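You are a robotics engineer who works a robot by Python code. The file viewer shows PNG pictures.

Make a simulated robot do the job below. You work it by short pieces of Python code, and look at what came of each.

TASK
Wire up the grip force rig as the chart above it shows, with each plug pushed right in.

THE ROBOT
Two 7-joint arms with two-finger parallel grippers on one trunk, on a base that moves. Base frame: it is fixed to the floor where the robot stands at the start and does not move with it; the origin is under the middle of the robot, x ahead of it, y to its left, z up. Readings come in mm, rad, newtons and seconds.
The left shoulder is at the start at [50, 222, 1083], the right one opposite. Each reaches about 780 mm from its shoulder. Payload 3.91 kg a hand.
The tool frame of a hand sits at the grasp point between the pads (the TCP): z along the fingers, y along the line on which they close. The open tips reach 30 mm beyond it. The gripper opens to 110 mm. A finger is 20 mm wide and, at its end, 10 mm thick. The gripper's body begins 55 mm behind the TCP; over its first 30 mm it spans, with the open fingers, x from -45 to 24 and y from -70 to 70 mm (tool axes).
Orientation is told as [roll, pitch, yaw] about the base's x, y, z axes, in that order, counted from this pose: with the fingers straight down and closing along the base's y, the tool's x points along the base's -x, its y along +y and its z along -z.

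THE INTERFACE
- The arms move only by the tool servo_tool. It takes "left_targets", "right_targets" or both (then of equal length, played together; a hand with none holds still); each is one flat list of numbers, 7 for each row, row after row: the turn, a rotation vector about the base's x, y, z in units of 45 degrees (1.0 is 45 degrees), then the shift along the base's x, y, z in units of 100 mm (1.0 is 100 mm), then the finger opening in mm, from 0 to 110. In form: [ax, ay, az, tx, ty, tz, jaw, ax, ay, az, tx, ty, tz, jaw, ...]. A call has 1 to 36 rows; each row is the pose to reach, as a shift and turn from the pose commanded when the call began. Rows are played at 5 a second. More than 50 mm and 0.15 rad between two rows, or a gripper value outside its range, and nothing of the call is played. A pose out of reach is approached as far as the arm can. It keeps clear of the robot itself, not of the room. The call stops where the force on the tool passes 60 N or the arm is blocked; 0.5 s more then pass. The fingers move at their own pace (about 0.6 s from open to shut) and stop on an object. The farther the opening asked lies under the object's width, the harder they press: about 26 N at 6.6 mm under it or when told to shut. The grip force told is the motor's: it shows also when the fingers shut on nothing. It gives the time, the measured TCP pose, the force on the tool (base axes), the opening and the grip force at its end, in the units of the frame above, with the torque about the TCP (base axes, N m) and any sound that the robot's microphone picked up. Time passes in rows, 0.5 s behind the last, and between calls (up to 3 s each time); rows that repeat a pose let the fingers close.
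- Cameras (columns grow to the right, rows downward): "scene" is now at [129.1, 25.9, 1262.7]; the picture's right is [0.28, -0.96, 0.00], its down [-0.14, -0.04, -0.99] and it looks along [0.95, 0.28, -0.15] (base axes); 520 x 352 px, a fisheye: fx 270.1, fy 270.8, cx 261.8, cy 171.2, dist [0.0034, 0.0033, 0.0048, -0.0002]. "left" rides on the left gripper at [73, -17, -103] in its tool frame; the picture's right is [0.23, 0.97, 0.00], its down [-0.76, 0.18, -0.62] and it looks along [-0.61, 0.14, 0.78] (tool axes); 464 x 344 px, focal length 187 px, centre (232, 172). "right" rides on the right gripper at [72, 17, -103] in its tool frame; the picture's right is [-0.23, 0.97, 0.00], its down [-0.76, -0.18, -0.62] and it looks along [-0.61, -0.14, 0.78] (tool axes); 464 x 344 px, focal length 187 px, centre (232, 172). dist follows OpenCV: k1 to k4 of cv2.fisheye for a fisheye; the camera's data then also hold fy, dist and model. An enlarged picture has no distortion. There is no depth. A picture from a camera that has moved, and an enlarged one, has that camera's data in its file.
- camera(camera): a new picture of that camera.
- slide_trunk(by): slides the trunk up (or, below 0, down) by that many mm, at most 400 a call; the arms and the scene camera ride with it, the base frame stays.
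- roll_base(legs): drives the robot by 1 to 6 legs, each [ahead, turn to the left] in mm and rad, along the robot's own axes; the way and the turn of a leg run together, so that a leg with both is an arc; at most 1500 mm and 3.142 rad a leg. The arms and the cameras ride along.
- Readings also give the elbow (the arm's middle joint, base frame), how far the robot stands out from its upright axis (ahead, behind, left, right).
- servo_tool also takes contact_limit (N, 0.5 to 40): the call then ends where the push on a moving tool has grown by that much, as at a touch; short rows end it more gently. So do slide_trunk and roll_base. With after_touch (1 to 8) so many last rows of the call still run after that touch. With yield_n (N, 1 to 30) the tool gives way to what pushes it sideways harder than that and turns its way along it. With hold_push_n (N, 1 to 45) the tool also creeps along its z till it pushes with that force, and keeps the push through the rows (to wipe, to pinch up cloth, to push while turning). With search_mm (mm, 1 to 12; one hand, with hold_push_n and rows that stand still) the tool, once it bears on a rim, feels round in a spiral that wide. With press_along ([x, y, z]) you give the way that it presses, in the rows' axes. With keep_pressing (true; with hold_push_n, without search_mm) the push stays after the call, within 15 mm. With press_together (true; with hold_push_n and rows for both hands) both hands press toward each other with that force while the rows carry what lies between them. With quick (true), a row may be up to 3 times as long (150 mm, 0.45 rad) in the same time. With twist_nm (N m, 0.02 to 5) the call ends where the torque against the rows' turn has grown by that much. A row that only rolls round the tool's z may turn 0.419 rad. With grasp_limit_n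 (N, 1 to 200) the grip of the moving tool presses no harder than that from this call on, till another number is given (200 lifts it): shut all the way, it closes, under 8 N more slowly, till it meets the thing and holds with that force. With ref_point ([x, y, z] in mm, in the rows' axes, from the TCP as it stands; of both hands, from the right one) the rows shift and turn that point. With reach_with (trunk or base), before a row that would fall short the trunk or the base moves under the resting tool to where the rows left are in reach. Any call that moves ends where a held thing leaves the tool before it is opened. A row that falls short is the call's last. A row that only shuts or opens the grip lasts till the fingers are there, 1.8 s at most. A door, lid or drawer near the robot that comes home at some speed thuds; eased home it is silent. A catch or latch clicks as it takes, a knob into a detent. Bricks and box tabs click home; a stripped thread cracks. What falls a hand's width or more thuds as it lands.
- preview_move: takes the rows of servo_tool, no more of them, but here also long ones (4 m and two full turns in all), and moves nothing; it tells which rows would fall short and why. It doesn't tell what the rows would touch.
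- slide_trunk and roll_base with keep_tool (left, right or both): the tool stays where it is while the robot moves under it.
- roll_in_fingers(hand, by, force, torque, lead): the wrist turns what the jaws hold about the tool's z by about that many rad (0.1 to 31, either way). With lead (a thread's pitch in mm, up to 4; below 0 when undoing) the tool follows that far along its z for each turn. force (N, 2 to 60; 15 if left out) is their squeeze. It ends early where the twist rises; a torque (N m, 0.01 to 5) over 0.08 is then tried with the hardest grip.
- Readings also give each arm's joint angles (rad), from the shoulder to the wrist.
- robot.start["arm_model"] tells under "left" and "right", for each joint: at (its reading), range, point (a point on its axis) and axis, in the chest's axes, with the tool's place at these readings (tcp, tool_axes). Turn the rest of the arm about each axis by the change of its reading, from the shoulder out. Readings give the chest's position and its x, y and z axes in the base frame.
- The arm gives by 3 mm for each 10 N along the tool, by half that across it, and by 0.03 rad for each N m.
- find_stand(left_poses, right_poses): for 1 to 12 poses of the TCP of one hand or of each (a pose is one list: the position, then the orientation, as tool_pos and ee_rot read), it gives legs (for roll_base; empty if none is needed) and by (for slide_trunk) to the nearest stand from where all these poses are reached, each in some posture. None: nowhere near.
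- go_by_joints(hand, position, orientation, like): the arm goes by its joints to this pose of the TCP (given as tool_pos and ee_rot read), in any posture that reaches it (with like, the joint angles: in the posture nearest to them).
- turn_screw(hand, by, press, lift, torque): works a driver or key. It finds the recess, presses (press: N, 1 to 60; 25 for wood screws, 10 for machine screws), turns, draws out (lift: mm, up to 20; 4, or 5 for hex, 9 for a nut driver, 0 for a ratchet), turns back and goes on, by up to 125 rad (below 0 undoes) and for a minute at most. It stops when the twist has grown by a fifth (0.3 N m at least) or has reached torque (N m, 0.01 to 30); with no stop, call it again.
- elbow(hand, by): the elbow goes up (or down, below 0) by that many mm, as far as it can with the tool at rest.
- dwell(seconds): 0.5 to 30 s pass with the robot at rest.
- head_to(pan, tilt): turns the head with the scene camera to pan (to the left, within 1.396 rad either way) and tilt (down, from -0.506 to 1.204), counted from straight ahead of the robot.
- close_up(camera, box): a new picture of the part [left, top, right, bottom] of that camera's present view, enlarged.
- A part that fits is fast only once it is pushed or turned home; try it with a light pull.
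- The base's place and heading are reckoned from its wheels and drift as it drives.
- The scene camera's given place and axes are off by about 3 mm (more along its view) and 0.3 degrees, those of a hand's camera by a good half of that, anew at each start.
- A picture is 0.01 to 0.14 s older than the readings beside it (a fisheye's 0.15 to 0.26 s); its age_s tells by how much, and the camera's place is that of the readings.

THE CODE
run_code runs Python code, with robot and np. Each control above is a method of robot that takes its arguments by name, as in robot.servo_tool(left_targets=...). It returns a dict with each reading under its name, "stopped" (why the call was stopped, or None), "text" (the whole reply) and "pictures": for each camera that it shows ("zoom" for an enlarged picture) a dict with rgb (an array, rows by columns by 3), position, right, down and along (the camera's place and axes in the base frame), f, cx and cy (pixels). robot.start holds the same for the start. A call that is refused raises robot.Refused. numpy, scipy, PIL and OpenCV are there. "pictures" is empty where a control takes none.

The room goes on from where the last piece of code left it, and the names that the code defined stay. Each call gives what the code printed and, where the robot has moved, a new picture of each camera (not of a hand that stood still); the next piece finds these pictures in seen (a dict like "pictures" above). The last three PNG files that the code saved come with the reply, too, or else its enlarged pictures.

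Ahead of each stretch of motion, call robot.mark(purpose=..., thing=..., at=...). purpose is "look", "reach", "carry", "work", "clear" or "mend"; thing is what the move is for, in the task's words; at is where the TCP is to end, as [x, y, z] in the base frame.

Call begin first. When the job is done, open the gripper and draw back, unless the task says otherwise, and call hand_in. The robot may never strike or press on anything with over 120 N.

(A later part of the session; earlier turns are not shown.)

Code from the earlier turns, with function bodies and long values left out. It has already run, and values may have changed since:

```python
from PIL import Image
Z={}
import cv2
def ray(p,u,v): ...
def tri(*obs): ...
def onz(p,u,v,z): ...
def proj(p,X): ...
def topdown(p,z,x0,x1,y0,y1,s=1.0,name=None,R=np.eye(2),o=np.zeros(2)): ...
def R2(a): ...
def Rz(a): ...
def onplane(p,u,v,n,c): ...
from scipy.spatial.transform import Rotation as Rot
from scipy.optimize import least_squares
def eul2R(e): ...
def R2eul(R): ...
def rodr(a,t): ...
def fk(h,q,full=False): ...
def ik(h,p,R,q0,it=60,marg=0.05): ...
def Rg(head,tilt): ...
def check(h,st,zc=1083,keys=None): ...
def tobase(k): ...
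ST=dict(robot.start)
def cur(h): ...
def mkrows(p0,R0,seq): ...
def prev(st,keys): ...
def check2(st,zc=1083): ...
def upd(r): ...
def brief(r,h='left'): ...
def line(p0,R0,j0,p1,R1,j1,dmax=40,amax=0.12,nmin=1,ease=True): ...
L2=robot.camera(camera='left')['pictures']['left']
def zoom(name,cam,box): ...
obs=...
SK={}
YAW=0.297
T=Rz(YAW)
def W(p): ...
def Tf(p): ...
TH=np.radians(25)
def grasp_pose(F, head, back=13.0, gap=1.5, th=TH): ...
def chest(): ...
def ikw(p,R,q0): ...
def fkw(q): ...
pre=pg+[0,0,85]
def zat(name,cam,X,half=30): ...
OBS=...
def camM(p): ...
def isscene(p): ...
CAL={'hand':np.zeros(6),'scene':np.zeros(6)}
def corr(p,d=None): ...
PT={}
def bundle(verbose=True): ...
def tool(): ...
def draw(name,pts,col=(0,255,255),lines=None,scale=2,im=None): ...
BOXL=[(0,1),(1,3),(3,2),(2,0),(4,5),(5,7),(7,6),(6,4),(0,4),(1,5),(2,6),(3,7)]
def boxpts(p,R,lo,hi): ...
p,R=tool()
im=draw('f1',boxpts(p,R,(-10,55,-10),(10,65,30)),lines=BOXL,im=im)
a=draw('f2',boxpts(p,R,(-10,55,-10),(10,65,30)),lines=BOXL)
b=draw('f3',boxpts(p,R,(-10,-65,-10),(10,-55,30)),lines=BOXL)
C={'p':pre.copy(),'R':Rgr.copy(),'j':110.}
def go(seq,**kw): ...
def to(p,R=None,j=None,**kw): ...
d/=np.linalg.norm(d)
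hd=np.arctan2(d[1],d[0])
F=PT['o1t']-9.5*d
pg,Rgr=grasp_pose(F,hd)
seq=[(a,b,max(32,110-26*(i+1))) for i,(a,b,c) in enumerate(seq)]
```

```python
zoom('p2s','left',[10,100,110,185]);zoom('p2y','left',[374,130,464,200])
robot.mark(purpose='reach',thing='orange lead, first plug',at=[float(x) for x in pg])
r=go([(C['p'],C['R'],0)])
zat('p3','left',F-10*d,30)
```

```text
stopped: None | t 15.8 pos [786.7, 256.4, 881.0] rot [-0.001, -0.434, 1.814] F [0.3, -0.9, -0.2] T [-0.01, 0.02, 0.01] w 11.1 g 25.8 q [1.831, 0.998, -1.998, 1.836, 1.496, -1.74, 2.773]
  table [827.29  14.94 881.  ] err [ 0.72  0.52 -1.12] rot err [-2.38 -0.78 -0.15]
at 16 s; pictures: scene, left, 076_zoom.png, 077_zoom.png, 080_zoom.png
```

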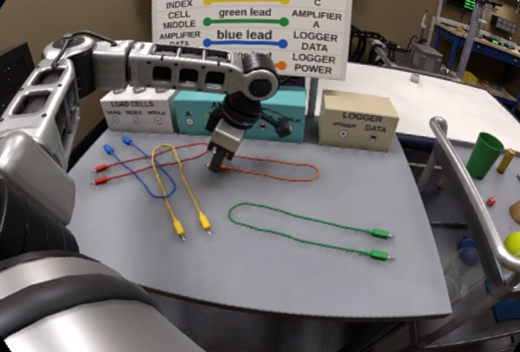

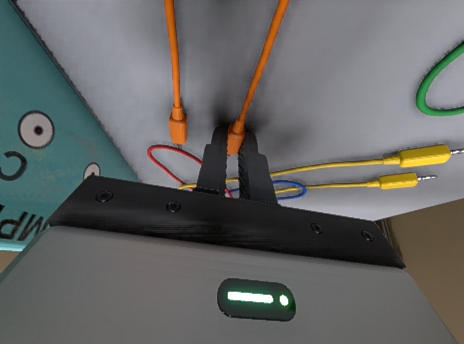

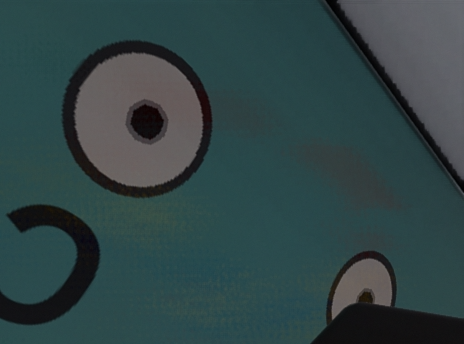

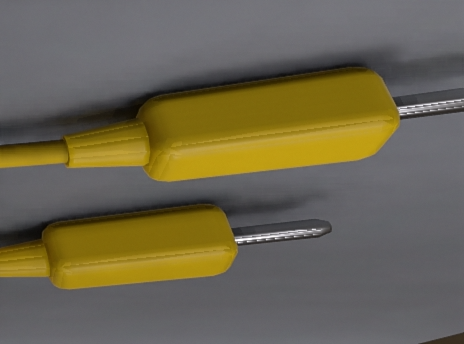

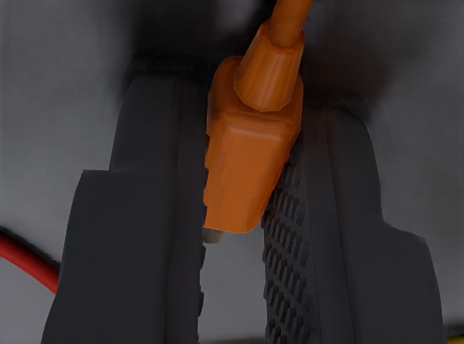

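```python
OBS+=[('C','p2s',147,121),('y1t','p2y',330,227),('y1b',)+('p2y',0,0)][:2]+[('y2b','p2y',68,152)]
bundle()
from scipy.interpolate import CubicSpline
def held(F,hd):
    p,R=cur('left');f=R.T@(F-p);f[1]=0
    C['f']=f;print('plug front in tool',f)
def tcp_for(F,R): return np.array(F,float)-R@C['f']
def path(pts,h0,h1,j0,j1,th0=TH,th1=TH,off=np.zeros(3),rs=(0.08,0.92),js=(0,1),dmax=42,amax=0.135,nmin=4):
    # pts: places of the tool point `off`; smooth curve, heading h0->h1
    pts=np.array(pts,float);s=np.r_[0,np.cumsum(np.linalg.norm(np.diff(pts,axis=0),axis=1)**0.5)];s/=s[-1]
    from scipy.interpolate import PchipInterpolator
    cs=PchipInterpolator(s,pts,axis=0);sm=lambda x:(lambda y:y*y*(3-2*y))(np.clip(x,0,1))
    tt=np.linspace(0,1,401);lin=lambda x:np.clip(x,0,1)
    a=sm((tt-rs[0])/(rs[1]-rs[0]));H=h0+(h1-h0)*a;THs=th0+(th1-th0)*a
    Rs=[Rg(h,t) for h,t in zip(H,THs)];P=cs(tt)-np.array([R@off for R in Rs])
    cost=np.maximum(np.linalg.norm(np.diff(P,axis=0),axis=1)/dmax,np.hypot(np.diff(H),np.diff(THs))/amax);cum=np.r_[0,np.cumsum(cost)]
    n=max(nmin,int(np.ceil(cum[-1]+2.0)))
    w=np.ones(n);w[0]=0.35;w[1]=0.75;w[-1]=0.25;w[-2]=0.65
    cc=np.cumsum(w)/w.sum()*cum[-1];out=[]
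    for c in cc:
        t=np.interp(c,cum,tt);h=np.interp(t,tt,H);th=np.interp(t,tt,THs);R=Rg(h,th)
        out.append((cs(t)-R@off,R,j0+(j1-j0)*lin((c/cum[-1]-js[0])/(js[1]-js[0]))))
    return out
def pv(seq):
    t=robot.preview_move(left_targets=mkrows(C['p'],C['R'],seq))['text'];print(len(seq),'rows:',t);return 'every row' in t
held(F,hd)
nf=T[:,0]
PT['LP']=onplane(corr('c2c'),172,293,nf,937.5);PT['LD']=onplane(corr('c2c'),342,305,nf,937.5)
OBS+=[('LP','c2c',172,293),('LD','c2c',342,305)]
print(Tf(PT['LP']),Tf(PT['LD']))
F0=C['p']+C['R']@C['f']
Fv=PT['LP']+W([-42,30,14])
seq=path([F0,F0+W([0,-6,35]),W([860,-110,925]),Fv],hd,YAW,0,0,off=C['f'],rs=(0.15,1))
if pv(seq):
    robot.mark(purpose='carry',thing='orange lead, first plug, to LOGGER POWER',at=[float(x) for x in tcp_for(PT['LP'],Rg(YAW,TH))])
    r=go(seq)
    zat('v1','left',PT['LP'],30);zat('h1','left',C['p']+C['R']@(C['f']+[12,0,0]),30)
    print(proj(corr('v1'),PT['LP']))
```

```text
hand [-0.81  0.13  0.19] [ 0.36 -1.9  -1.11] scene [ 1.49  1.42 -0.68] [-1.99 -1.06  1.41] rms 0.324601228516904
A [937.41 119.18 889.37]
B [938.01  61.13 888.66]
C [938.59   3.21 888.25]
DATA [937.63 -54.73 889.43]
INDEX [938.24 274.4  887.83]
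MIDDLE [937.82 205.36 888.53]
POWER [ 937.4  -112.62  889.89]
THUMB [938.06 343.17 887.65]
lcb [938.95 378.04 848.03]
lct [937.05 168.5  947.92]
o1b [825.87   2.8  854.69]
o1t [828.43  49.78 854.74]
o2t [872.4   47.28 854.87]
y1b [682.93  59.87 855.25]
y1t [643.93  26.54 855.11]
y2b [704.07  18.37 855.22]
y2t [663.15 -12.39 855.23]
plug front in tool [-12.09   0.    33.64]
[ 937.5  -235.31  890.25] [ 937.5  -306.82  890.92]
15 rows: every row is in reach
stopped: None | t 19.3 pos [892.2, 57.8, 928.6] rot [-0.001, -0.434, 0.302] F [-0.3, 0.2, 0.8] T [-0.03, 0.0, 0.03] w 11.1 g 25.6 q [1.836, 0.576, -1.869, 1.655, 1.342, -1.386, 1.564]
  table [ 870.05 -205.84  928.6 ] err [-0.27 -0.52 -1.03] rot err [-0.91  2.33  4.58]
[238.42 179.33]
at 20 s; pictures: scene, left, 085_zoom.png, 087_zoom.png
```

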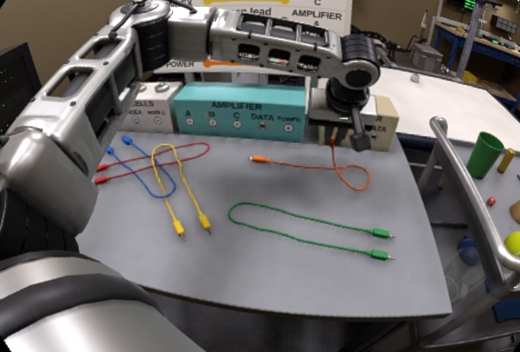

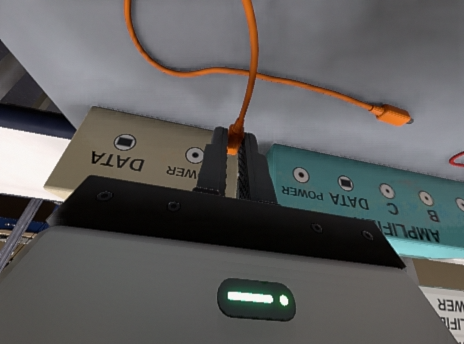

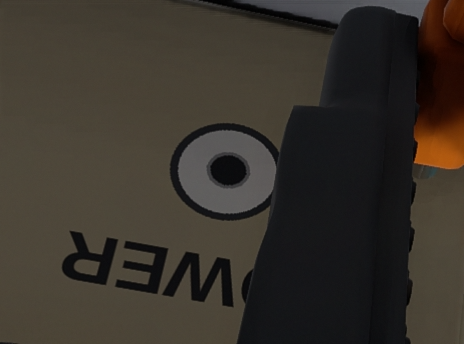

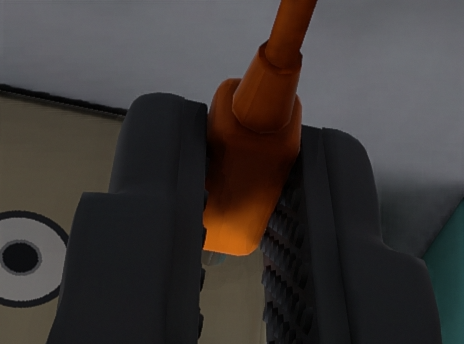

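```python
def darkc(name,X,rad=None):
    # centroid of the dark hole nearest to the projection of X
    g=cv2.GaussianBlur(Z[name]['rgb'].astype(np.float32).mean(2),(0,0),0.8);u,v=proj(corr(name),X)
    p=Z[name];s=p['f']/((X-p['position'])@p['along']);rr=int((rad or 7)*s)
    yy,xx=np.mgrid[:g.shape[0],:g.shape[1]];m=np.hypot(xx-u,yy-v)<rr
    lo,hi=np.percentile(g[m],1),np.percentile(g[m],85)
    n,lab,st,cen=cv2.connectedComponentsWithStats((g<lo+0.3*(hi-lo)).astype(np.uint8))
    k=min([i for i in range(1,n) if st[i,4]>1.5*s*s and st[i,4]>0.5*st[i,2]*st[i,3]],key=lambda i:np.hypot(*(cen[i]-[u,v])))
    return cen[k],cen[k]-[u,v],st[k,2:4]/s
tiles=[]
for k in ['LP','LD','POWER','DATA','C','B']:
    nm='v1'+k;zat(nm,'left',PT[k],29);c,e,sz=darkc(nm,PT[k]);print(k,c,e,sz);OBS.append((k,nm,c[0],c[1]))
    tiles.append(draw(nm,[PT[k]],scale=1))
bundle()
Image.fromarray(np.clip(np.vstack([np.hstack(tiles[:3]),np.hstack(tiles[3:])])*1.6,0,255).astype(np.uint8)).save('a.png')
def plugmodel(name,F,R,dim,scale=2,im=None):
    # R columns: axis, left, up ; dim: body length, width, height, pin length
    L,w,h,pl=dim
    im=draw(name,boxpts(F,R,(-L,-w/2,-h/2),(0,w/2,h/2)),lines=BOXL,scale=scale,im=im)
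    return draw(name,[F+R[:,0]*pl,F,F-R[:,0]*(L+10)],col=(0,255,0),scale=scale,im=im)
DIM=dict(orange=(27.5,13,13,9.5))
def inhand(): 
    p,R=cur('left');return p+R@C['f'],R@Rg(0,C.get('th',TH)).T
a=plugmodel('p3',F,Rz(hd),DIM['orange']);b=plugmodel('h1',*inhand(),DIM['orange'])
Image.fromarray(np.clip(np.hstack([a,b])*1.6,0,255).astype(np.uint8)).save('b.png')
```

```text
LP [230.8  162.29] [-7.95 -9.08] [6.65 5.57]
LD [233.52 159.88] [ -5.77 -11.17] [16.53  9.71]
POWER [228.5  163.41] [-10.45  -8.63] [6.25 5.86]
DATA [229.96 165.5 ] [-9.44 -7.35] [12.97 10.13]
C [236.86 168.58] [-3.1  -4.37] [4.23 4.23]
B [239.84 167.74] [-4.96 -5.72] [4.14 4.35]
hand [-0.7  -0.19  0.07] [ 0.1  -2.11  0.12] scene [ 1.51  1.89 -1.83] [-2.76 -0.63  3.96] rms 0.33274764831311826
A [937.72 119.25 888.72]
B [938.39  61.23 887.7 ]
C [938.62   2.98 887.68]
DATA [938.83 -55.16 887.62]
INDEX [938.31 274.38 887.82]
LD [ 937.08 -308.09  889.  ]
LP [ 941.4  -237.14  886.25]
MIDDLE [937.99 205.45 888.25]
POWER [ 938.88 -113.47  887.62]
THUMB [938.05 342.99 887.89]
lcb [939.03 377.95 848.24]
lct [937.18 168.48 947.7 ]
o1b [825.76   2.85 853.84]
o1t [828.38  49.92 853.98]
o2t [872.45  47.35 854.06]
y1b [682.5   60.11 854.77]
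y1t [643.32  26.75 854.65]
y2b [703.63  18.49 854.69]
y2t [662.53 -12.28 854.67]
at 22 s; pictures: a.png, b.png
```

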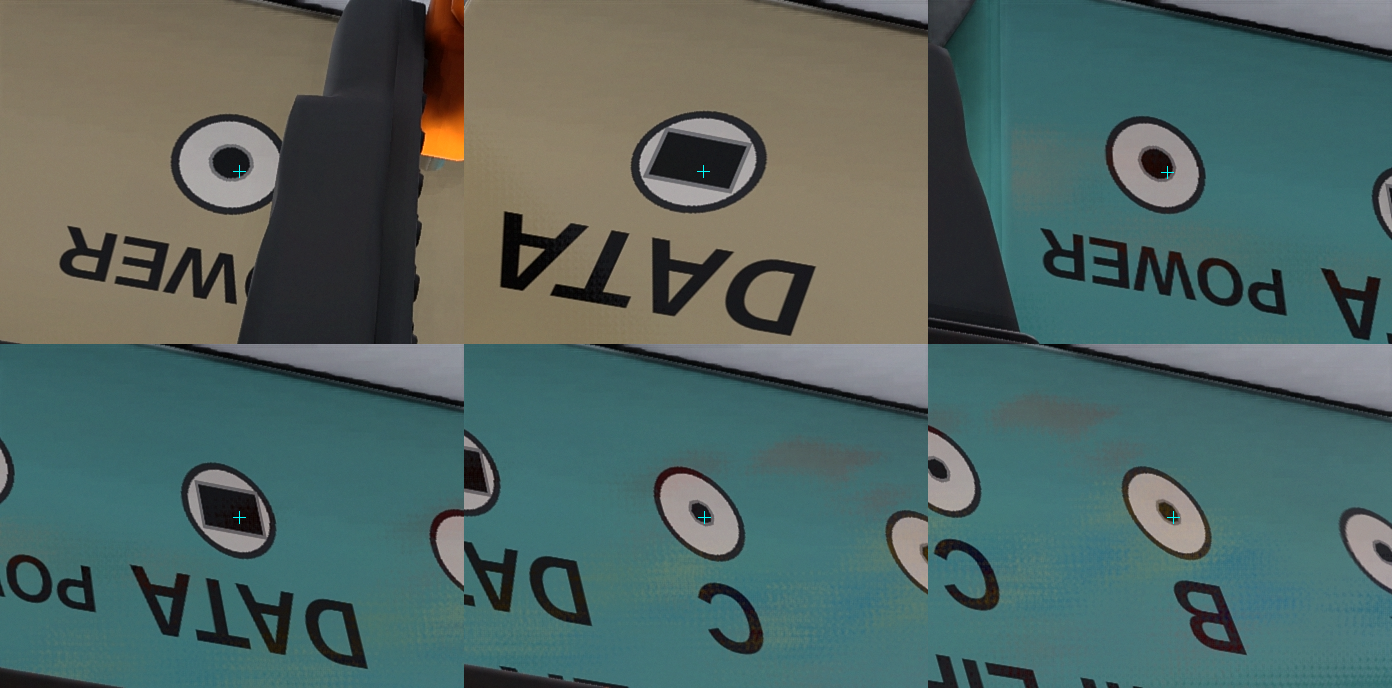

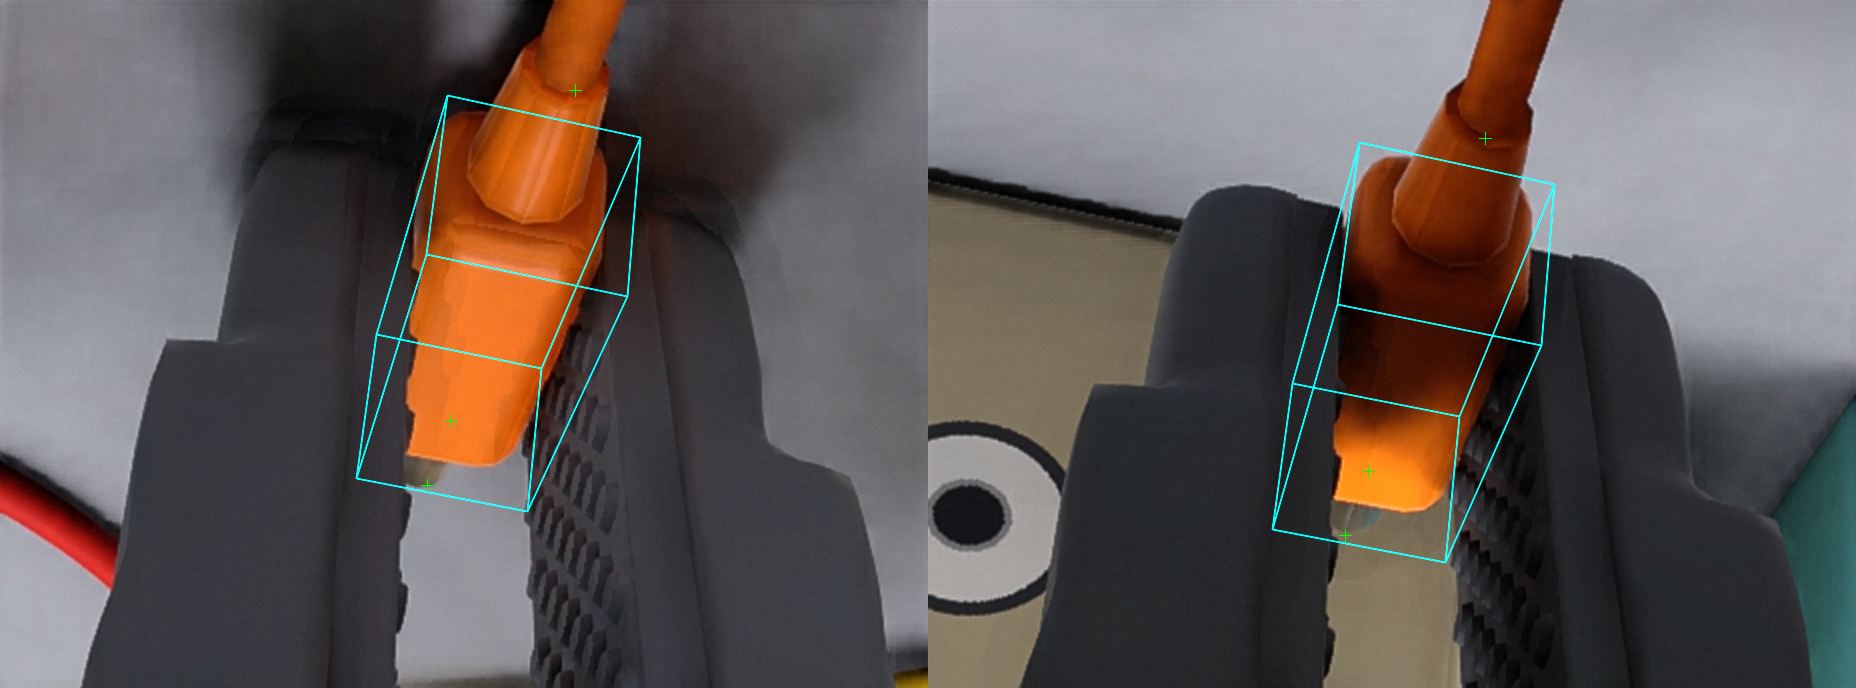

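```python
ZT=847.7;ZS=887.7
for k in ['LP','LD','POWER','DATA']:
    o=[o for o in OBS if o[1]=='v1'+k][0];print(k,Tf(onz(corr(o[1]),o[2],o[3],ZS)),Tf(onplane(corr(o[1]),o[2],o[3],nf,938.9)))
YAW2=YAW-np.polyfit([Tf(PT[k])[1] for k in SK],[Tf(PT[k])[0] for k in SK],1)[0];print('yaw',YAW2)
F=PT['o1t']-9.5*d;F[2]=854.2
Rq=eul2R([-0.001,-0.434,1.814]);f=Rq.T@(F-[786.7,256.4,881.0]);print(f);f[1]=0;C['f']=f
o=[o for o in OBS if o[1]=='v1LP'][0];S=onplane(corr(o[1]),o[2],o[3],nf,939.2);print(Tf(S))
RI=Rg(YAW2,TH);ax=Rz(YAW2)[:,0]
def plugerr(S):
    p,R=cur('left');return (p+R@C['f']-S)@Rz(YAW2)
F0=C['p']+C['R']@C['f'];bias=np.array([0,0,1.0])
seq=path([F0,S-ax*26+W([0,6,3]),S-ax*15+bias],YAW,YAW2,0,0,off=C['f'],dmax=20)
r=go(seq);print('plug front - socket',plugerr(S))
zat('h2','left',S-ax*5,30)
Image.fromarray(np.clip(draw('h2',[S],col=(255,0,255),im=plugmodel('h2',*inhand(),DIM['orange']))*1.6,0,255).astype(np.uint8)).save('a.png')
zat('s2','scene',S-ax*15,20);Image.fromarray(Z['s2']['rgb']).save('b.png')
```

```text
LP [ 938.53 -237.11  887.7 ] [ 938.9  -237.14  887.48]
LD [ 938.81 -309.18  887.7 ] [ 938.9  -309.23  887.65]
POWER [ 938.24 -114.08  887.7 ] [ 938.9  -113.67  887.31]
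DATA [938.17 -55.97 887.7 ] [938.9  -55.29 887.27]
yaw 0.2989019667332828
[-11.85   0.84  35.03]
[ 939.2  -237.17  887.31]
stopped: None | t 23.4 pos [929.1, 37.7, 915.1] rot [0.002, -0.432, 0.29] F [-0.3, 0.1, -0.8] T [-0.02, 0.01, 0.02] w 11.0 g 25.7 q [1.785, 0.457, -1.88, 1.438, 1.354, -1.328, 1.475]
  table [ 899.46 -235.85  915.1 ] err [0.8  1.39 0.05] rot err [ 1.83  4.33 -8.06]
plug front - socket [-14.31   1.23   0.94]
at 23 s; pictures: scene, left, a.png, b.png
```

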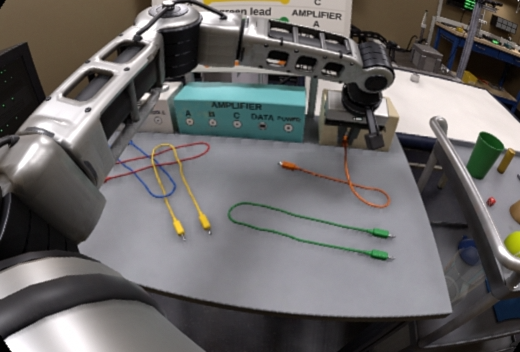

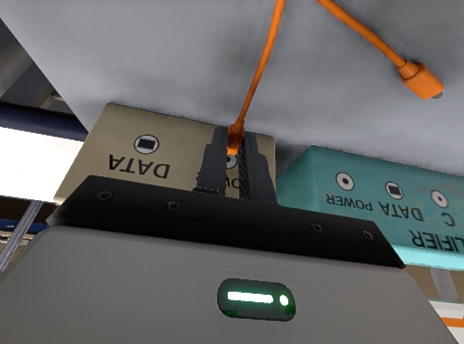

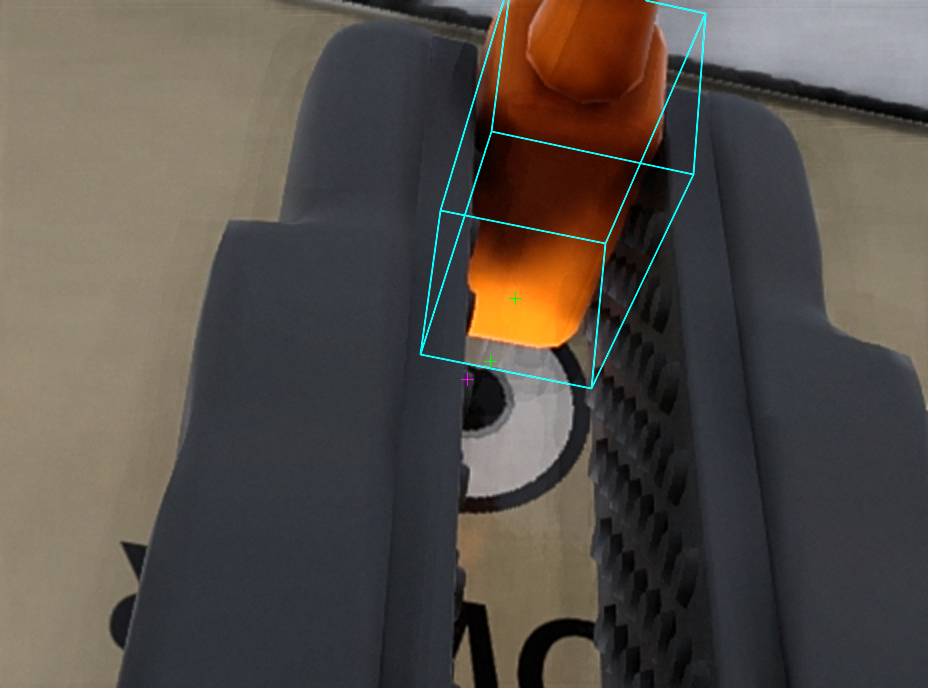

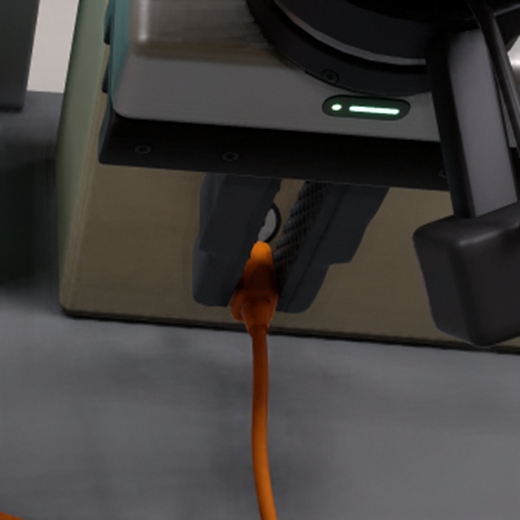

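```python
Sx=onplane(corr('h2'),235.5,199.5,nf,939.0);print(Tf(Sx));e=plugerr(Sx);print(e)
Rp=Rz(YAW2)
p1=C['p']-Rp@[0,e[1],e[2]]+ax*2.0
p2=p1+ax*(-e[0]-2.0+3.0)
robot.mark(purpose='work',thing='orange plug into LOGGER POWER',at=[float(x) for x in p2])
seq=[(p1,C['R'],0)]+line(p1,C['R'],0,p2,C['R'],0,dmax=2.5,ease=False)
r=go(seq,contact_limit=14);print(r['text']);print(plugerr(Sx))
zat('h3','left',S-ax*5,30);zat('s3','scene',S-ax*15,20)
```

```text
[ 939.   -236.6   889.27]
[-14.11   0.66  -1.02]
stopped: None | t 25.4 pos [941.9, 40.2, 916.8] rot [0.005, -0.426, 0.299] F [-10.6, 0.6, 0.7] T [0.03, 0.26, 0.1] w 11.0 g 25.8 q [1.773, 0.44, -1.869, 1.365, 1.37, -1.328, 1.422]
  table [ 912.43 -237.21  916.8 ] err [-3.34  0.66  0.73] rot err [ 4.52 10.34  2.19]
clock: 25.4
left_tool_pos: [941.9, 40.2, 916.8]
left_ee_rot: [0.005, -0.426, 0.299]
left_contact_force: [-10.6, 0.6, 0.7]
left_ft_torque: [0.03, 0.26, 0.1]
left_gripper_width: 11.0
left_grip_force: 25.8
left_joint angles: [1.773, 0.44, -1.869, 1.365, 1.37, -1.328, 1.422]
left_elbow: [703.7, 248.5, 1133.6]
right_tool_pos: [616.1, -477.2, 1125.1]
right_ee_rot: [-0.001, -0.002, -0.158]
right_contact_force: [-0.1, 0.2, 0.7]
right_ft_torque: [0.02, 0.01, 0.0]
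right_gripper_width: 109.9
right_grip_force: 0.0
right_joint angles: [2.69, 1.223, -2.149, 1.688, 1.981, -2.016, 0.45]
right_elbow: [365.2, -532.7, 1178.4]
left joints allow a turn about the tool's z of: [4.363, -1.571]
trunk travel left (down, up): [-326.0, 157.0]
robot x, y, heading: [332.1, -25.8, -0.152]
stands out: [615.0, 293.0, 402.0, 561.0]
chest position: [333.9, -26.0, 1082.1]
chest axes: [[0.9878, -0.1559, 0.0009], [0.1559, 0.9878, 0.0], [-0.0009, 0.0001, 1.0]]
head pan, tilt: [0.602, 0.723]
[-1.3  -0.38  0.53]
at 25 s; pictures: scene, left, 109_zoom.png, 111_zoom.png
```

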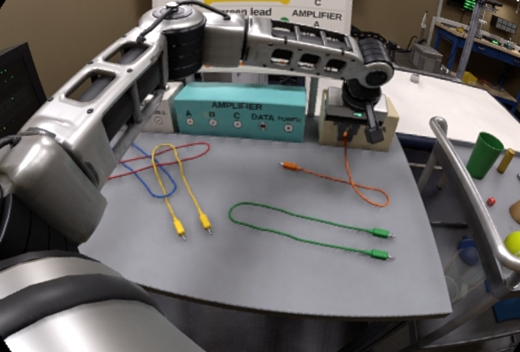

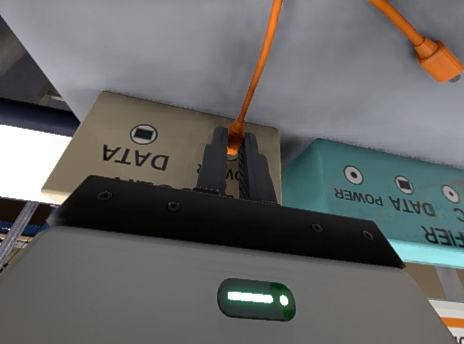

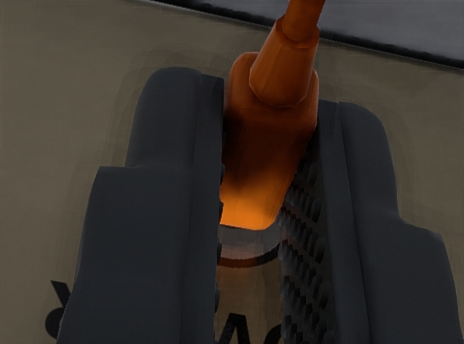

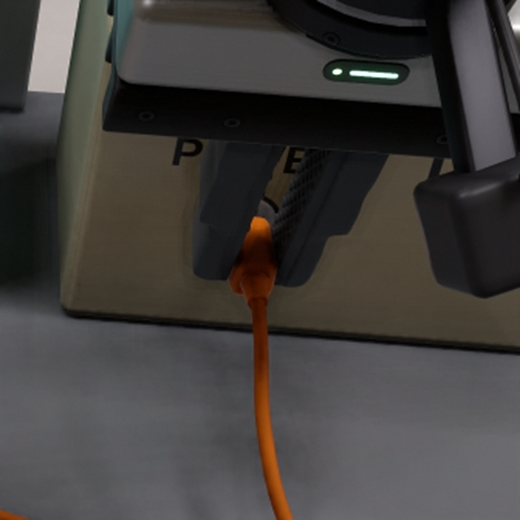

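```python
r=go(to(C['p']+ax*3.5+W([0,0.6,0]),nmin=3,ease=False)+[],contact_limit=13);print(Tf(r['left_contact_force']),plugerr(Sx));print([l for l in r['text'].split('\n') if 'sound' in l or 'click' in l or 'heard' in l])
zat('h4','left',S-ax*5,30);zat('s4','scene',S-ax*15,20)
```

```text
stopped: None | t 26.2 pos [942.5, 41.6, 917.0] rot [0.005, -0.424, 0.295] F [-12.0, -1.6, 0.3] T [-0.01, 0.28, 0.12] w 11.0 g 26.1 q [1.77, 0.442, -1.868, 1.356, 1.372, -1.323, 1.41]
  table [ 913.41 -236.05  917.  ] err [-5.86  1.22  0.93] rot err [ 4.55 12.33 -1.82]
[-11.94   1.98   0.3 ] [-0.37  0.68  0.68]
['heard: snap']
at 26 s; pictures: scene, 115_zoom.png, 117_zoom.png
```

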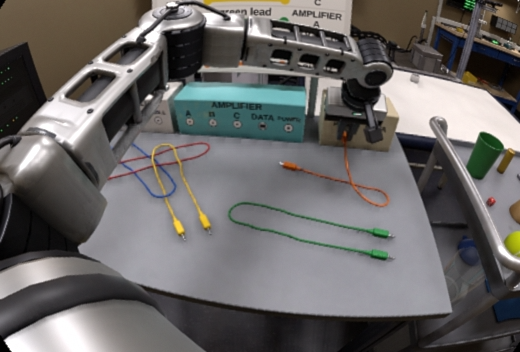

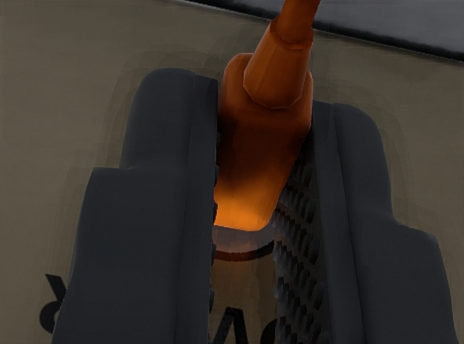

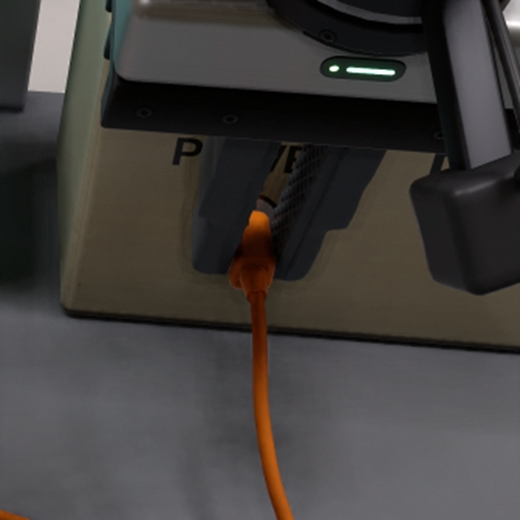

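```python
def sounds(r): return [l for l in r['text'].split('\n') if l.startswith('heard')]
pm,Rm=cur('left')
pp=C['p']+ax*((pm-C['p'])@ax-1.8)
r=go(to(pp,nmin=2,ease=False));print(Tf(r['left_contact_force']),plugerr(Sx),sounds(r))
```

```text
stopped: None | t 26.9 pos [942.1, 41.6, 916.5] rot [-0.001, -0.442, 0.296] F [4.7, 0.9, -0.4] T [0.05, -0.06, -0.04] w 11.0 g 25.8 q [1.773, 0.449, -1.869, 1.381, 1.349, -1.321, 1.435]
  table [ 913.03 -235.93  916.5 ] err [1.42 1.35 0.43] rot err [-0.9  -5.67 -3.33]
[ 4.76 -0.51 -0.4 ] [-0.27  0.61  0.63] []
at 27 s; pictures: scene
```

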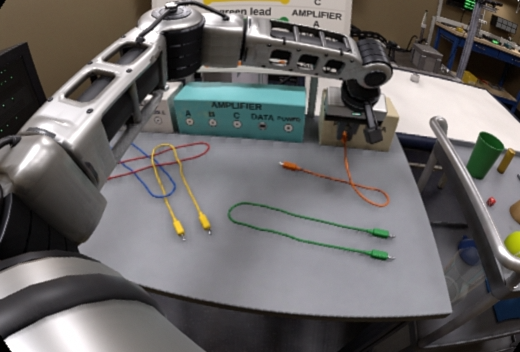

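```python
from scipy.optimize import minimize
HUE=dict(orange=(6,19),yellow=(20,36),red=(-10,5),green=(45,85),blue=(100,125))
def cmask(name,col):
    hsv=cv2.cvtColor(cv2.GaussianBlur(np.ascontiguousarray(Z[name]['rgb']),(0,0),0.7),cv2.COLOR_RGB2HSV).astype(int);h=hsv[...,0]
    if col=='red': h=np.where(h>90,h-180,h)
    return ((h>=HUE[col][0])&(h<=HUE[col][1])&(hsv[...,1]>130)&(hsv[...,2]>30)).astype(np.float32)
def projm(p,X):
    q=(X-p['position'])@camM(p);return np.c_[p['cx']+p['f']*q[:,0]/q[:,2],p['cy']+p['f']*q[:,1]/q[:,2]]
def shapes(dim,c=1.6):
    L,w,h,pl=dim;B=[]
    for sx in (0,1):
        for sy in(-1,1):
            for sz in(-1,1):
                for a in ((0,1,1),(1,0,1),(1,1,0),(.42,.42,.42)):
                    B.append([(-c*a[0] if sx else -L+c*a[0]),sy*(w/2-c*a[1]),sz*(h/2-c*a[2])])
    t=np.linspace(0,2*np.pi,12,endpoint=False);ring=lambda x,r:np.c_[np.full(12,x),r*np.cos(t),r*np.sin(t)]
    return [np.array(B),np.vstack([ring(-L,4.0),ring(-L-10,2.8)]),np.vstack([ring(-L-10,1.9),ring(-L-14,1.9)])],np.vstack([ring(-L-14,1.9),ring(-L-60,14)])
def rend(p,F,R,dim):
    sh,ign=shapes(dim);im=np.zeros(p['rgb'].shape[:2],np.uint8)
    for s in sh:
        cv2.fillConvexPoly(im,cv2.convexHull((projm(p,F+s@R.T)*16).astype(np.int32)),255,cv2.LINE_AA,4)
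    return im.astype(np.float32)/255
def fitplug(names,col,F,hd,dim=None,freez=False,freedim=False,show='a.png',scale=1):
    dim=np.array(dim or DIM[col]);ps=[corr(n) for n in names];ms=[cmask(n,col) for n in names];F=np.array(F,float)
    def unpack(x):
        dd=dim.copy();Fz=ZT+dd[2]/2;pitch=0;roll=0
        if freedim: dd[:3]+=x[3:6];Fz=ZT+dd[2]/2
        if freez: Fz+=x[3];pitch=x[4]/30;roll=x[5]/10
        R=Rz(hd+x[2]/25)@Rot.from_euler('xy',[roll,pitch]).as_matrix()
        Cc=F-Rz(hd)[:,0]*dim[0]/2+[x[0],x[1],0];Cc[2]=Fz
        return Cc+R[:,0]*dd[0]/2,R,dd
    x=np.zeros(6 if(freez or freedim) else 3)
    for sg in (10,3,1):
        mb=[cv2.GaussianBlur(m,(0,0),sg) for m in ms]
        def cost(x):
            Fx,R,dd=unpack(x);c=0
            for p,m in zip(ps,mb):
                r=cv2.GaussianBlur(rend(p,Fx,R,dd),(0,0),sg);c+=np.sum((r-m)**2)/(p['f']/np.linalg.norm(F-p['position']))
            return c
        x=minimize(cost,x,method='Nelder-Mead',options=dict(initial_simplex=x+np.vstack([np.zeros(len(x)),np.eye(len(x))*min(5,sg*0.7)]),xatol=0.05,fatol=0.2,maxfev=250 if len(x)==3 else 500)).x
    Fx,R,dd=unpack(x);ims=[]
    for n,p in zip(names,ps):
        im=np.clip(Z[n]['rgb']*1.4,0,255).astype(np.uint8);cs,_=cv2.findContours((rend(p,Fx,R,dd)>0.5).astype(np.uint8),cv2.RETR_EXTERNAL,cv2.CHAIN_APPROX_NONE)
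        cv2.drawContours(im,cs,-1,(255,255,255),1);im=draw(n,[Fx+R[:,0]*dd[3]],col=(255,0,255),scale=1,im=im)
        ims.append(np.pad(im,((0,520-im.shape[0]),(0,0),(0,0))) if any(isscene(q) for q in ps) else im)
    if show: Image.fromarray(np.hstack(ims)).save(show)
    h=np.arctan2(R[1,0],R[0,0]);print(col,'front',Tf(Fx),'heading(table)',round(np.degrees(h-YAW),1),'dim',dd,'x',x)
    return Fx,h
def guess(name,tip,boot,col):
    z=ZT+DIM[col][2]/2;p=corr(name);A=onz(p,*tip,z);B=onz(p,*boot,z);dd=A-B;dd/=np.linalg.norm(dd)
    return (A+B)/2+dd*((DIM[col][0]+10+DIM[col][3])/2-DIM[col][3]),np.arctan2(dd[1],dd[0])
Z['S']=robot.camera(camera='scene')['pictures']['scene']
def corr(p,d=None,cam=None):
    if isinstance(p,str): p=Z[p]
    if d is None: d=CAL['scene' if isscene(p) else 'hand']
    M=camM(p);q=dict(p);q['position']=p['position']+M@d[:3];M2=M@Rot.from_rotvec(d[3:]).as_matrix()
    q['right'],q['down'],q['along']=M2.T;return q
F,hd=guess('S',(279,163),(301,169),'orange')
zat('o2s','scene',F-12*Rz(hd)[:,0],24)
F,hd=fitplug(['o2s'],'orange',F,hd)
```

```text
orange front [ 852.03 -112.07  854.2 ] heading(table) 73.6 dim [27.5 13.  13.   9.5] x [-1.23 -0.84 -0.59]
at 27 s; pictures: a.png
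```

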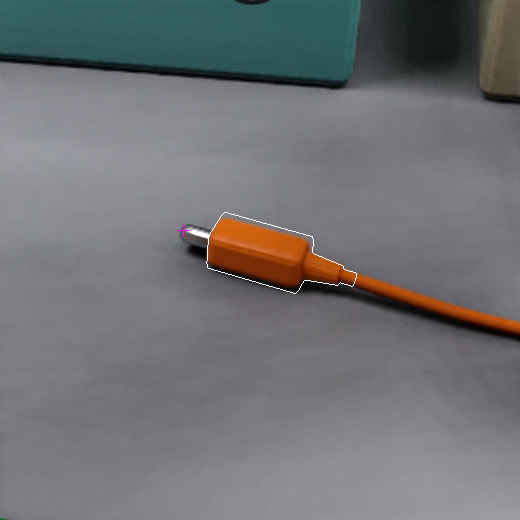

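```python
d1=PT['o1t']-PT['o1b'];d1[2]=0;d1/=np.linalg.norm(d1)
fitplug(['l2o','c2o','p1','p2'],'orange',PT['o1t']-9.5*d1,np.arctan2(d1[1],d1[0]),freedim=True,show='b.png')
DIM['orange']=(27.5,12.3,12.3,9.5)
def heading(R): return R2eul(R)[2]
def release_to(pre,h1,j1=32,lift=32,via=(),th1=TH,jopen=30,rs=(0.25,0.95)):
    pm,_=cur('left');p0=C['p']+ax*((pm-C['p'])@ax)
    h0=heading(C['R'])
    seq=[(p0,C['R'],jopen)]
    seq+=path([p0,p0+[0,0,lift]-ax*10]+list(via)+[pre],h0,h1,jopen,j1,th0=C.get('th',TH),th1=th1,rs=rs,js=(0.4,0.9))
    return seq
pg,Rgr=grasp_pose(F,hd,gap=2.5)
seq=release_to(pg+[0,0,28],hd,via=[W([870,-175,945])])
if pv(seq):
    robot.mark(purpose='reach',thing='orange lead, second plug',at=[float(x) for x in pg])
    r=go(seq);print(sounds(r))
    zat('g1','left',F-15*Rz(hd)[:,0],40)
    F,hd=fitplug(['g1'],'orange',F,hd)
    zat('chk','scene',S,20);Image.fromarray(Z['chk']['rgb']).save('c.png')
```

```text
orange front [828.05  40.04 853.69] heading(table) 86.8 dim [27.65 10.87 11.98  9.5 ] x [ 0.32 -0.39 -0.01  0.15 -2.13 -1.02]
14 rows: every row is in reach
stopped: None | t 30.3 pos [849.6, 117.4, 909.2] rot [0.003, -0.434, 1.584] F [-0.2, -0.3, -0.1] T [0.0, 0.0, -0.03] w 31.8 g 0.1 q [1.789, 0.525, -1.904, 1.494, 1.583, -1.756, 2.658]
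  table [ 846.76 -136.38  909.2 ] err [ 1.97  0.32 -0.42] rot err [-1.47  3.27  3.25]
[]
orange front [ 851.52 -109.13  853.85] heading(table) 75.7 dim [27.5 12.3 12.3  9.5] x [-0.84  2.68  0.91]
at 30 s; pictures: scene, left, b.png, a.png, c.png
```

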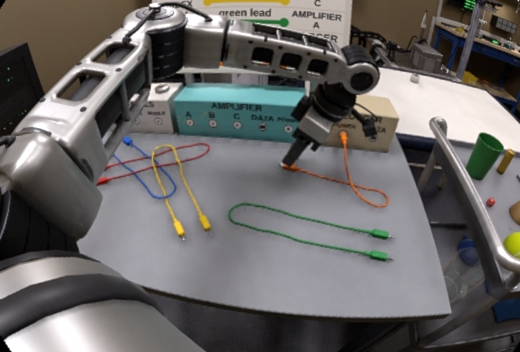

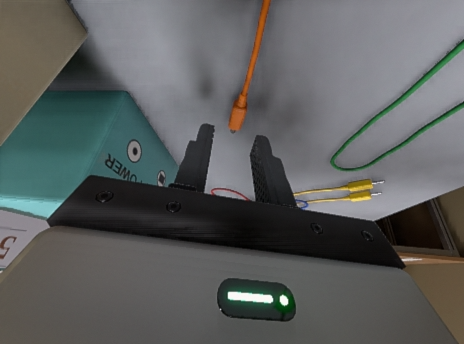

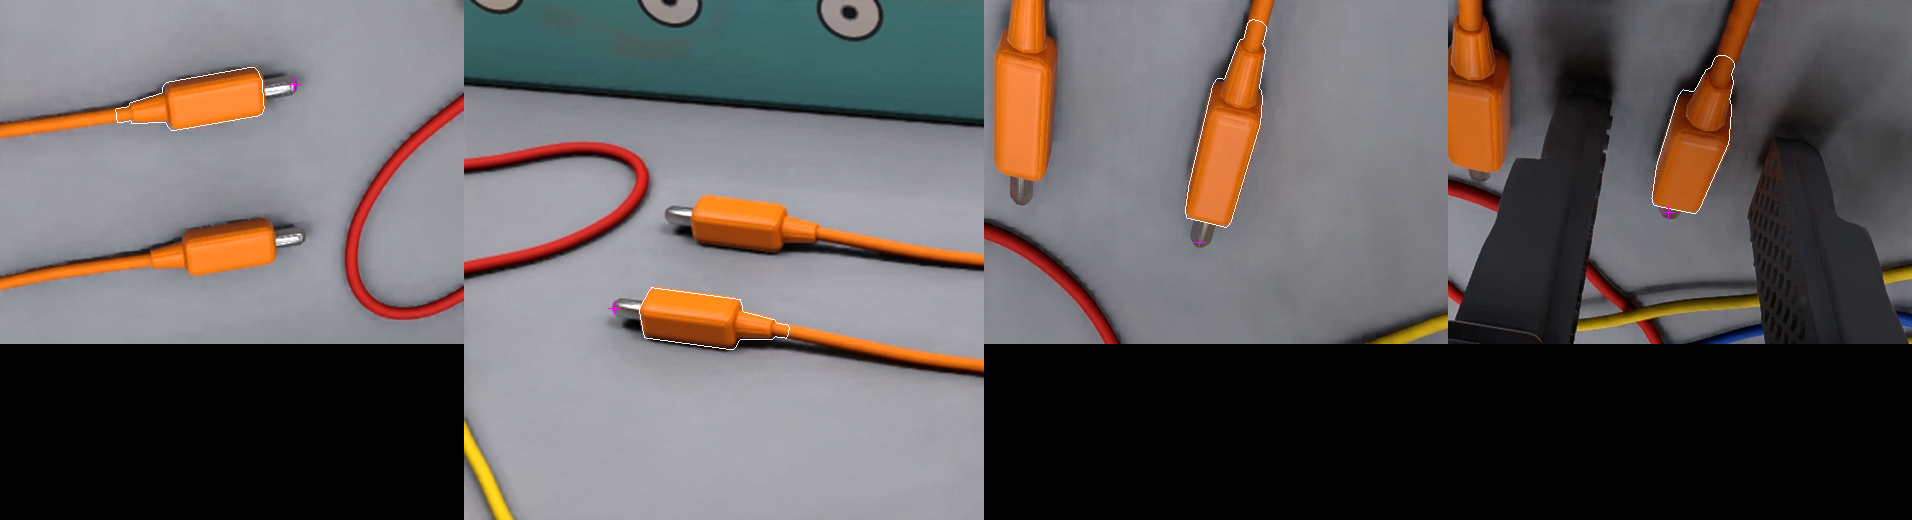

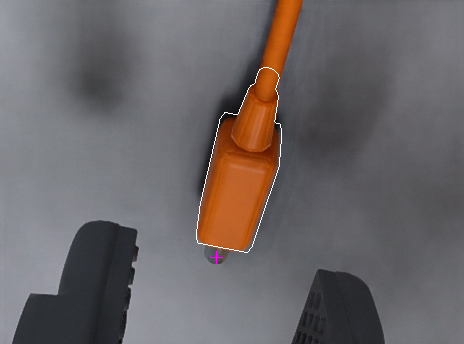

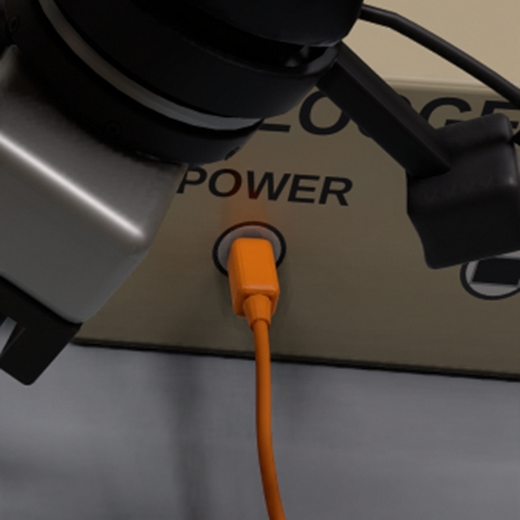

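```python
ZT=848.0;DIM['orange']=(27.6,11.2,11.6,9.5);YAWI=YAW2
def grasp(F,hd,gap=1.7,back=13.0,th=TH,j=None):
    pg,Rgr=grasp_pose(F,hd,gap=gap,back=back,th=th)
    seq=to(pg,Rgr,j,dmax=14,nmin=3)+[(pg,Rgr,j or C['j']),(pg,Rgr,0)]
    r=go(seq);p,R=cur('left');f=R.T@(F-p);print('f',f,'gap',p[2]-30*np.cos(th)-10*np.sin(th)-ZT);f[1]=0;C['f']=f;C['th']=th
    return r
F,hd=fitplug(['g1'],'orange',F,hd,show=None)
r=grasp(F,hd)
zat('h0','left',C['p']+C['R']@(C['f']+[8,0,0]),30)
def carry(S,pin,via,rs=(0.1,0.8),stand=6,h0=None,lift=30,**kw):
    F0=C['p']+C['R']@C['f'];h0=heading(C['R']) if h0 is None else h0
    return path([F0,F0+[0,0,lift]]+list(via)+[S-ax*(pin+stand+16)+[0,0,3],S-ax*(pin+stand)+[0,0,1.0]],h0,YAWI,0,0,th0=C['th'],th1=C['th'],off=C['f'],rs=rs,**kw)
def look(S,col,tag):
    print('plug front - socket',plugerr(S));zat(tag,'left',S-ax*6,29)
    im=np.clip(cv2.resize(np.ascontiguousarray(Z[tag]['rgb']),None,fx=2,fy=2,interpolation=cv2.INTER_CUBIC)*1.6,0,255).astype(np.uint8)
    Fp,Rp=inhand();m=cv2.resize(rend(corr(tag),Fp,Rp,DIM[col]),None,fx=2,fy=2)
    cs,_=cv2.findContours((m>0.5).astype(np.uint8),cv2.RETR_EXTERNAL,cv2.CHAIN_APPROX_NONE);cv2.drawContours(im,cs,-1,(255,255,255),1)
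    im=draw(tag,[Fp+Rp[:,0]*DIM[col][3]],col=(0,255,0),im=im)
    t=np.linspace(0,2*np.pi,41);ring=[S+Rz(YAWI)@[0,11*np.cos(a),11*np.sin(a)] for a in t]
    im=draw(tag,ring,col=(255,0,255),lines=[(i,i+1) for i in range(0,40,2)],im=im);im=draw(tag,[S],col=(255,0,255),im=im)
    Image.fromarray(im).save('a.png');print('socket predicted at (2x)',(proj(corr(tag),S)+.5)*2-.5)
S=PT['POWER'].copy()
seq=carry(S,9.5,[],rs=(0.1,0.9),lift=22)
if r['left_gripper_width']>8 and pv(seq):
    robot.mark(purpose='carry',thing='orange lead, second plug, to AMPLIFIER POWER',at=[float(x) for x in tcp_for(S,RI)])
    r=go(seq);look(S,'orange','h')
```

```text
orange front [ 851.77 -109.    853.8 ] heading(table) 75.2 dim [27.6 11.2 11.6  9.5] x [ 0.08  0.19 -0.21]
stopped: None | t 31.9 pos [848.5, 118.2, 881.4] rot [0.001, -0.436, 1.611] F [0.0, -0.7, 0.2] T [-0.04, 0.0, 0.0] w 10.9 g 26.1 q [1.735, 0.527, -1.918, 1.491, 1.55, -1.716, 2.693]
  table [ 845.94 -135.29  881.4 ] err [ 0.72 -1.46  0.28] rot err [-0.09  0.96  1.44]
f [-12.73   1.01  36.38] gap 1.984583771493476
13 rows: every row is in reach
stopped: None | t 35.1 pos [891.1, 152.7, 916.5] rot [-0.004, -0.436, 0.305] F [-0.4, -0.2, -0.2] T [-0.03, 0.0, 0.02] w 10.8 g 25.8 q [1.873, 0.853, -1.955, 1.782, 1.293, -1.299, 1.436]
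  table [ 896.77 -114.77  916.5 ] err [ 0.31 -1.22  0.29] rot err [-3.63  0.31  4.41]
plug front - socket [-15.2   -1.2    1.28]
socket predicted at (2x) [464.17 385.65]
at 35 s; pictures: scene, left, a.png
```

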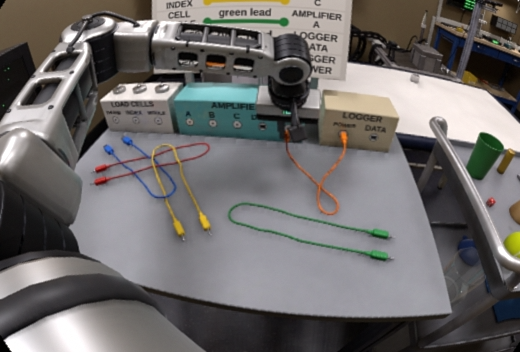

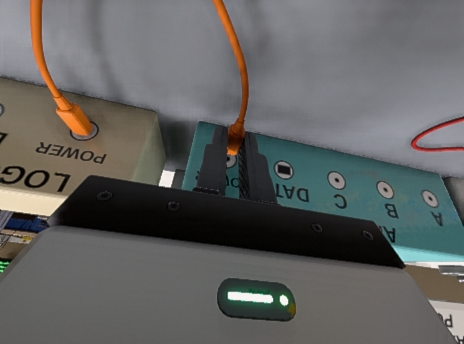

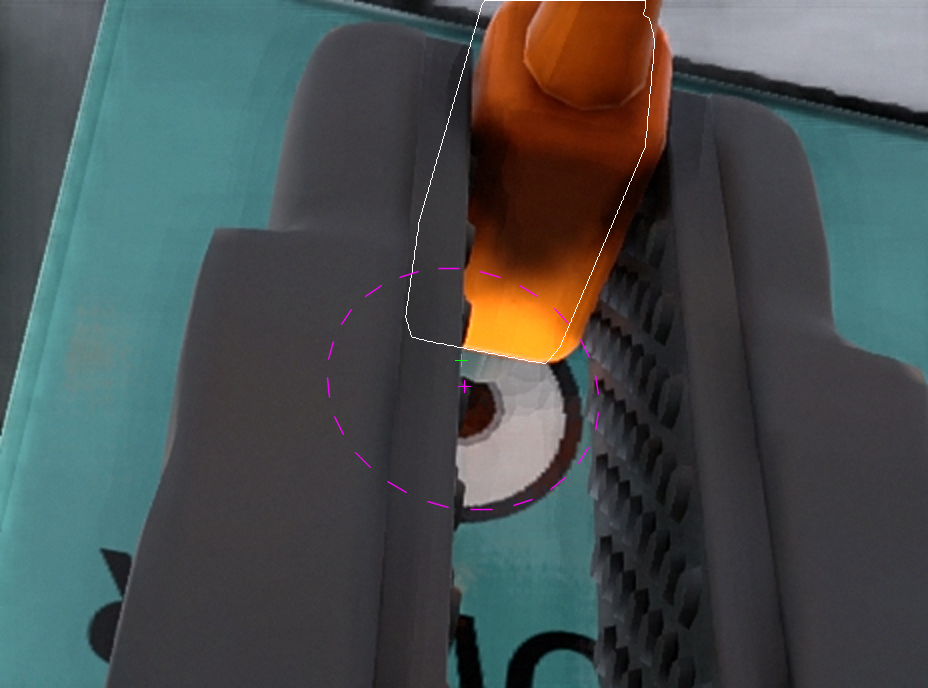

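```python
pic=r['pictures']['left'];p,R=np.array(r['left_tool_pos']),eul2R(r['left_ee_rot'])
CT=(R.T@(pic['position']-p),R.T@camM(pic));print(CT)
print(Z['h']['position'],pic['position'])
def toolof(name):
    q=Z[name];R=camM(q)@CT[1].T;U_,_,V_=np.linalg.svd(R);R=U_@V_;return q['position']-R@CT[0],R
def refresh(name):
    p,R=toolof(name);ST['left_tool_pos']=list(p);ST['left_ee_rot']=list(R2eul(R))
refresh('h');print(cur('left')[0],ST['left_ee_rot'])
Sx=onplane(corr('h'),(458+.5)/2-.5,(404+.5)/2-.5,nf,Tf(S)[0]);print(Tf(Sx),plugerr(Sx))
look(S,'orange','h')
```

```text
Traceback (most recent call last):
  File "code35", line 2, in <module>
    pic=r['pictures']['left'];p,R=np.array(r['left_tool_pos']),eul2R(r['left_ee_rot'])
        ~~~~~~~~~~~~~^^^^^^^^
KeyError: 'left'
at 35 s; pictures: none, as the robot has not moved
```

```python
pairs=[(robot.start['pictures']['left'],[375.8,313.9,1138.2],[0.001,0,0.002]),(L2,[755.2,225.9,1138.3],[0,0,-0.155]),(Z['p1'],[786.8,256.8,969.0],[-0.001,-0.438,1.802]),(Z['p2'],[786.7,256.4,881.1],[-0.001,-0.434,1.814]),(Z['p3'],[786.7,256.4,881.0],[-0.001,-0.434,1.814]),(Z['v1'],[892.2,57.8,928.6],[-0.001,-0.434,0.302]),(Z['h2'],[929.1,37.7,915.1],[0.002,-0.432,0.29]),(Z['h3'],[941.9,40.2,916.8],[0.005,-0.426,0.299]),(Z['g1'],[849.6,117.4,909.2],[0.003,-0.434,1.584]),(Z['h'],[891.1,152.7,916.5],[-0.004,-0.436,0.305])]
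ts=[];Rs=[]
for q_,p,e in pairs:
    R=eul2R(e);ts.append(R.T@(q_['position']-p));Rs.append(R.T@camM(q_));print(ts[-1],Rot.from_matrix(Rs[-1]@Rs[0].T).as_rotvec()*1000)
r_=robot.camera(camera='left');print(r_.keys(),r_['pictures']['left']['position'],Z['h']['position'])
```

```text
[  71.73  -15.95 -104.32] [ 0. -0. -0.]
[  71.88  -16.7  -102.6 ] [-2.21  1.01 -1.52]
[  72.05  -16.74 -103.41] [ 0.04  2.15 -1.63]
[  72.16  -16.77 -104.3 ] [ 1.05  1.2  -1.44]
[  72.16  -16.77 -104.3 ] [ 1.12  1.2  -1.49]
[  71.97  -15.94 -102.78] [1.95 1.7  5.23]
[  72.16  -17.95 -102.46] [-1.06 -1.27 -2.71]
[  72.71  -16.39 -104.68] [ 0.6   0.35 -0.86]
[  72.12  -16.14 -104.9 ] [-1.53  0.   -2.43]
[  71.71  -15.76 -102.74] [-0.16 -1.68 -1.44]
dict_keys(['stopped', 'text', 'taken', 'pictures']) [792.3 105.5 979.4] [792.3 105.5 979.4]
at 35 s; pictures: none, as the robot has not moved
```

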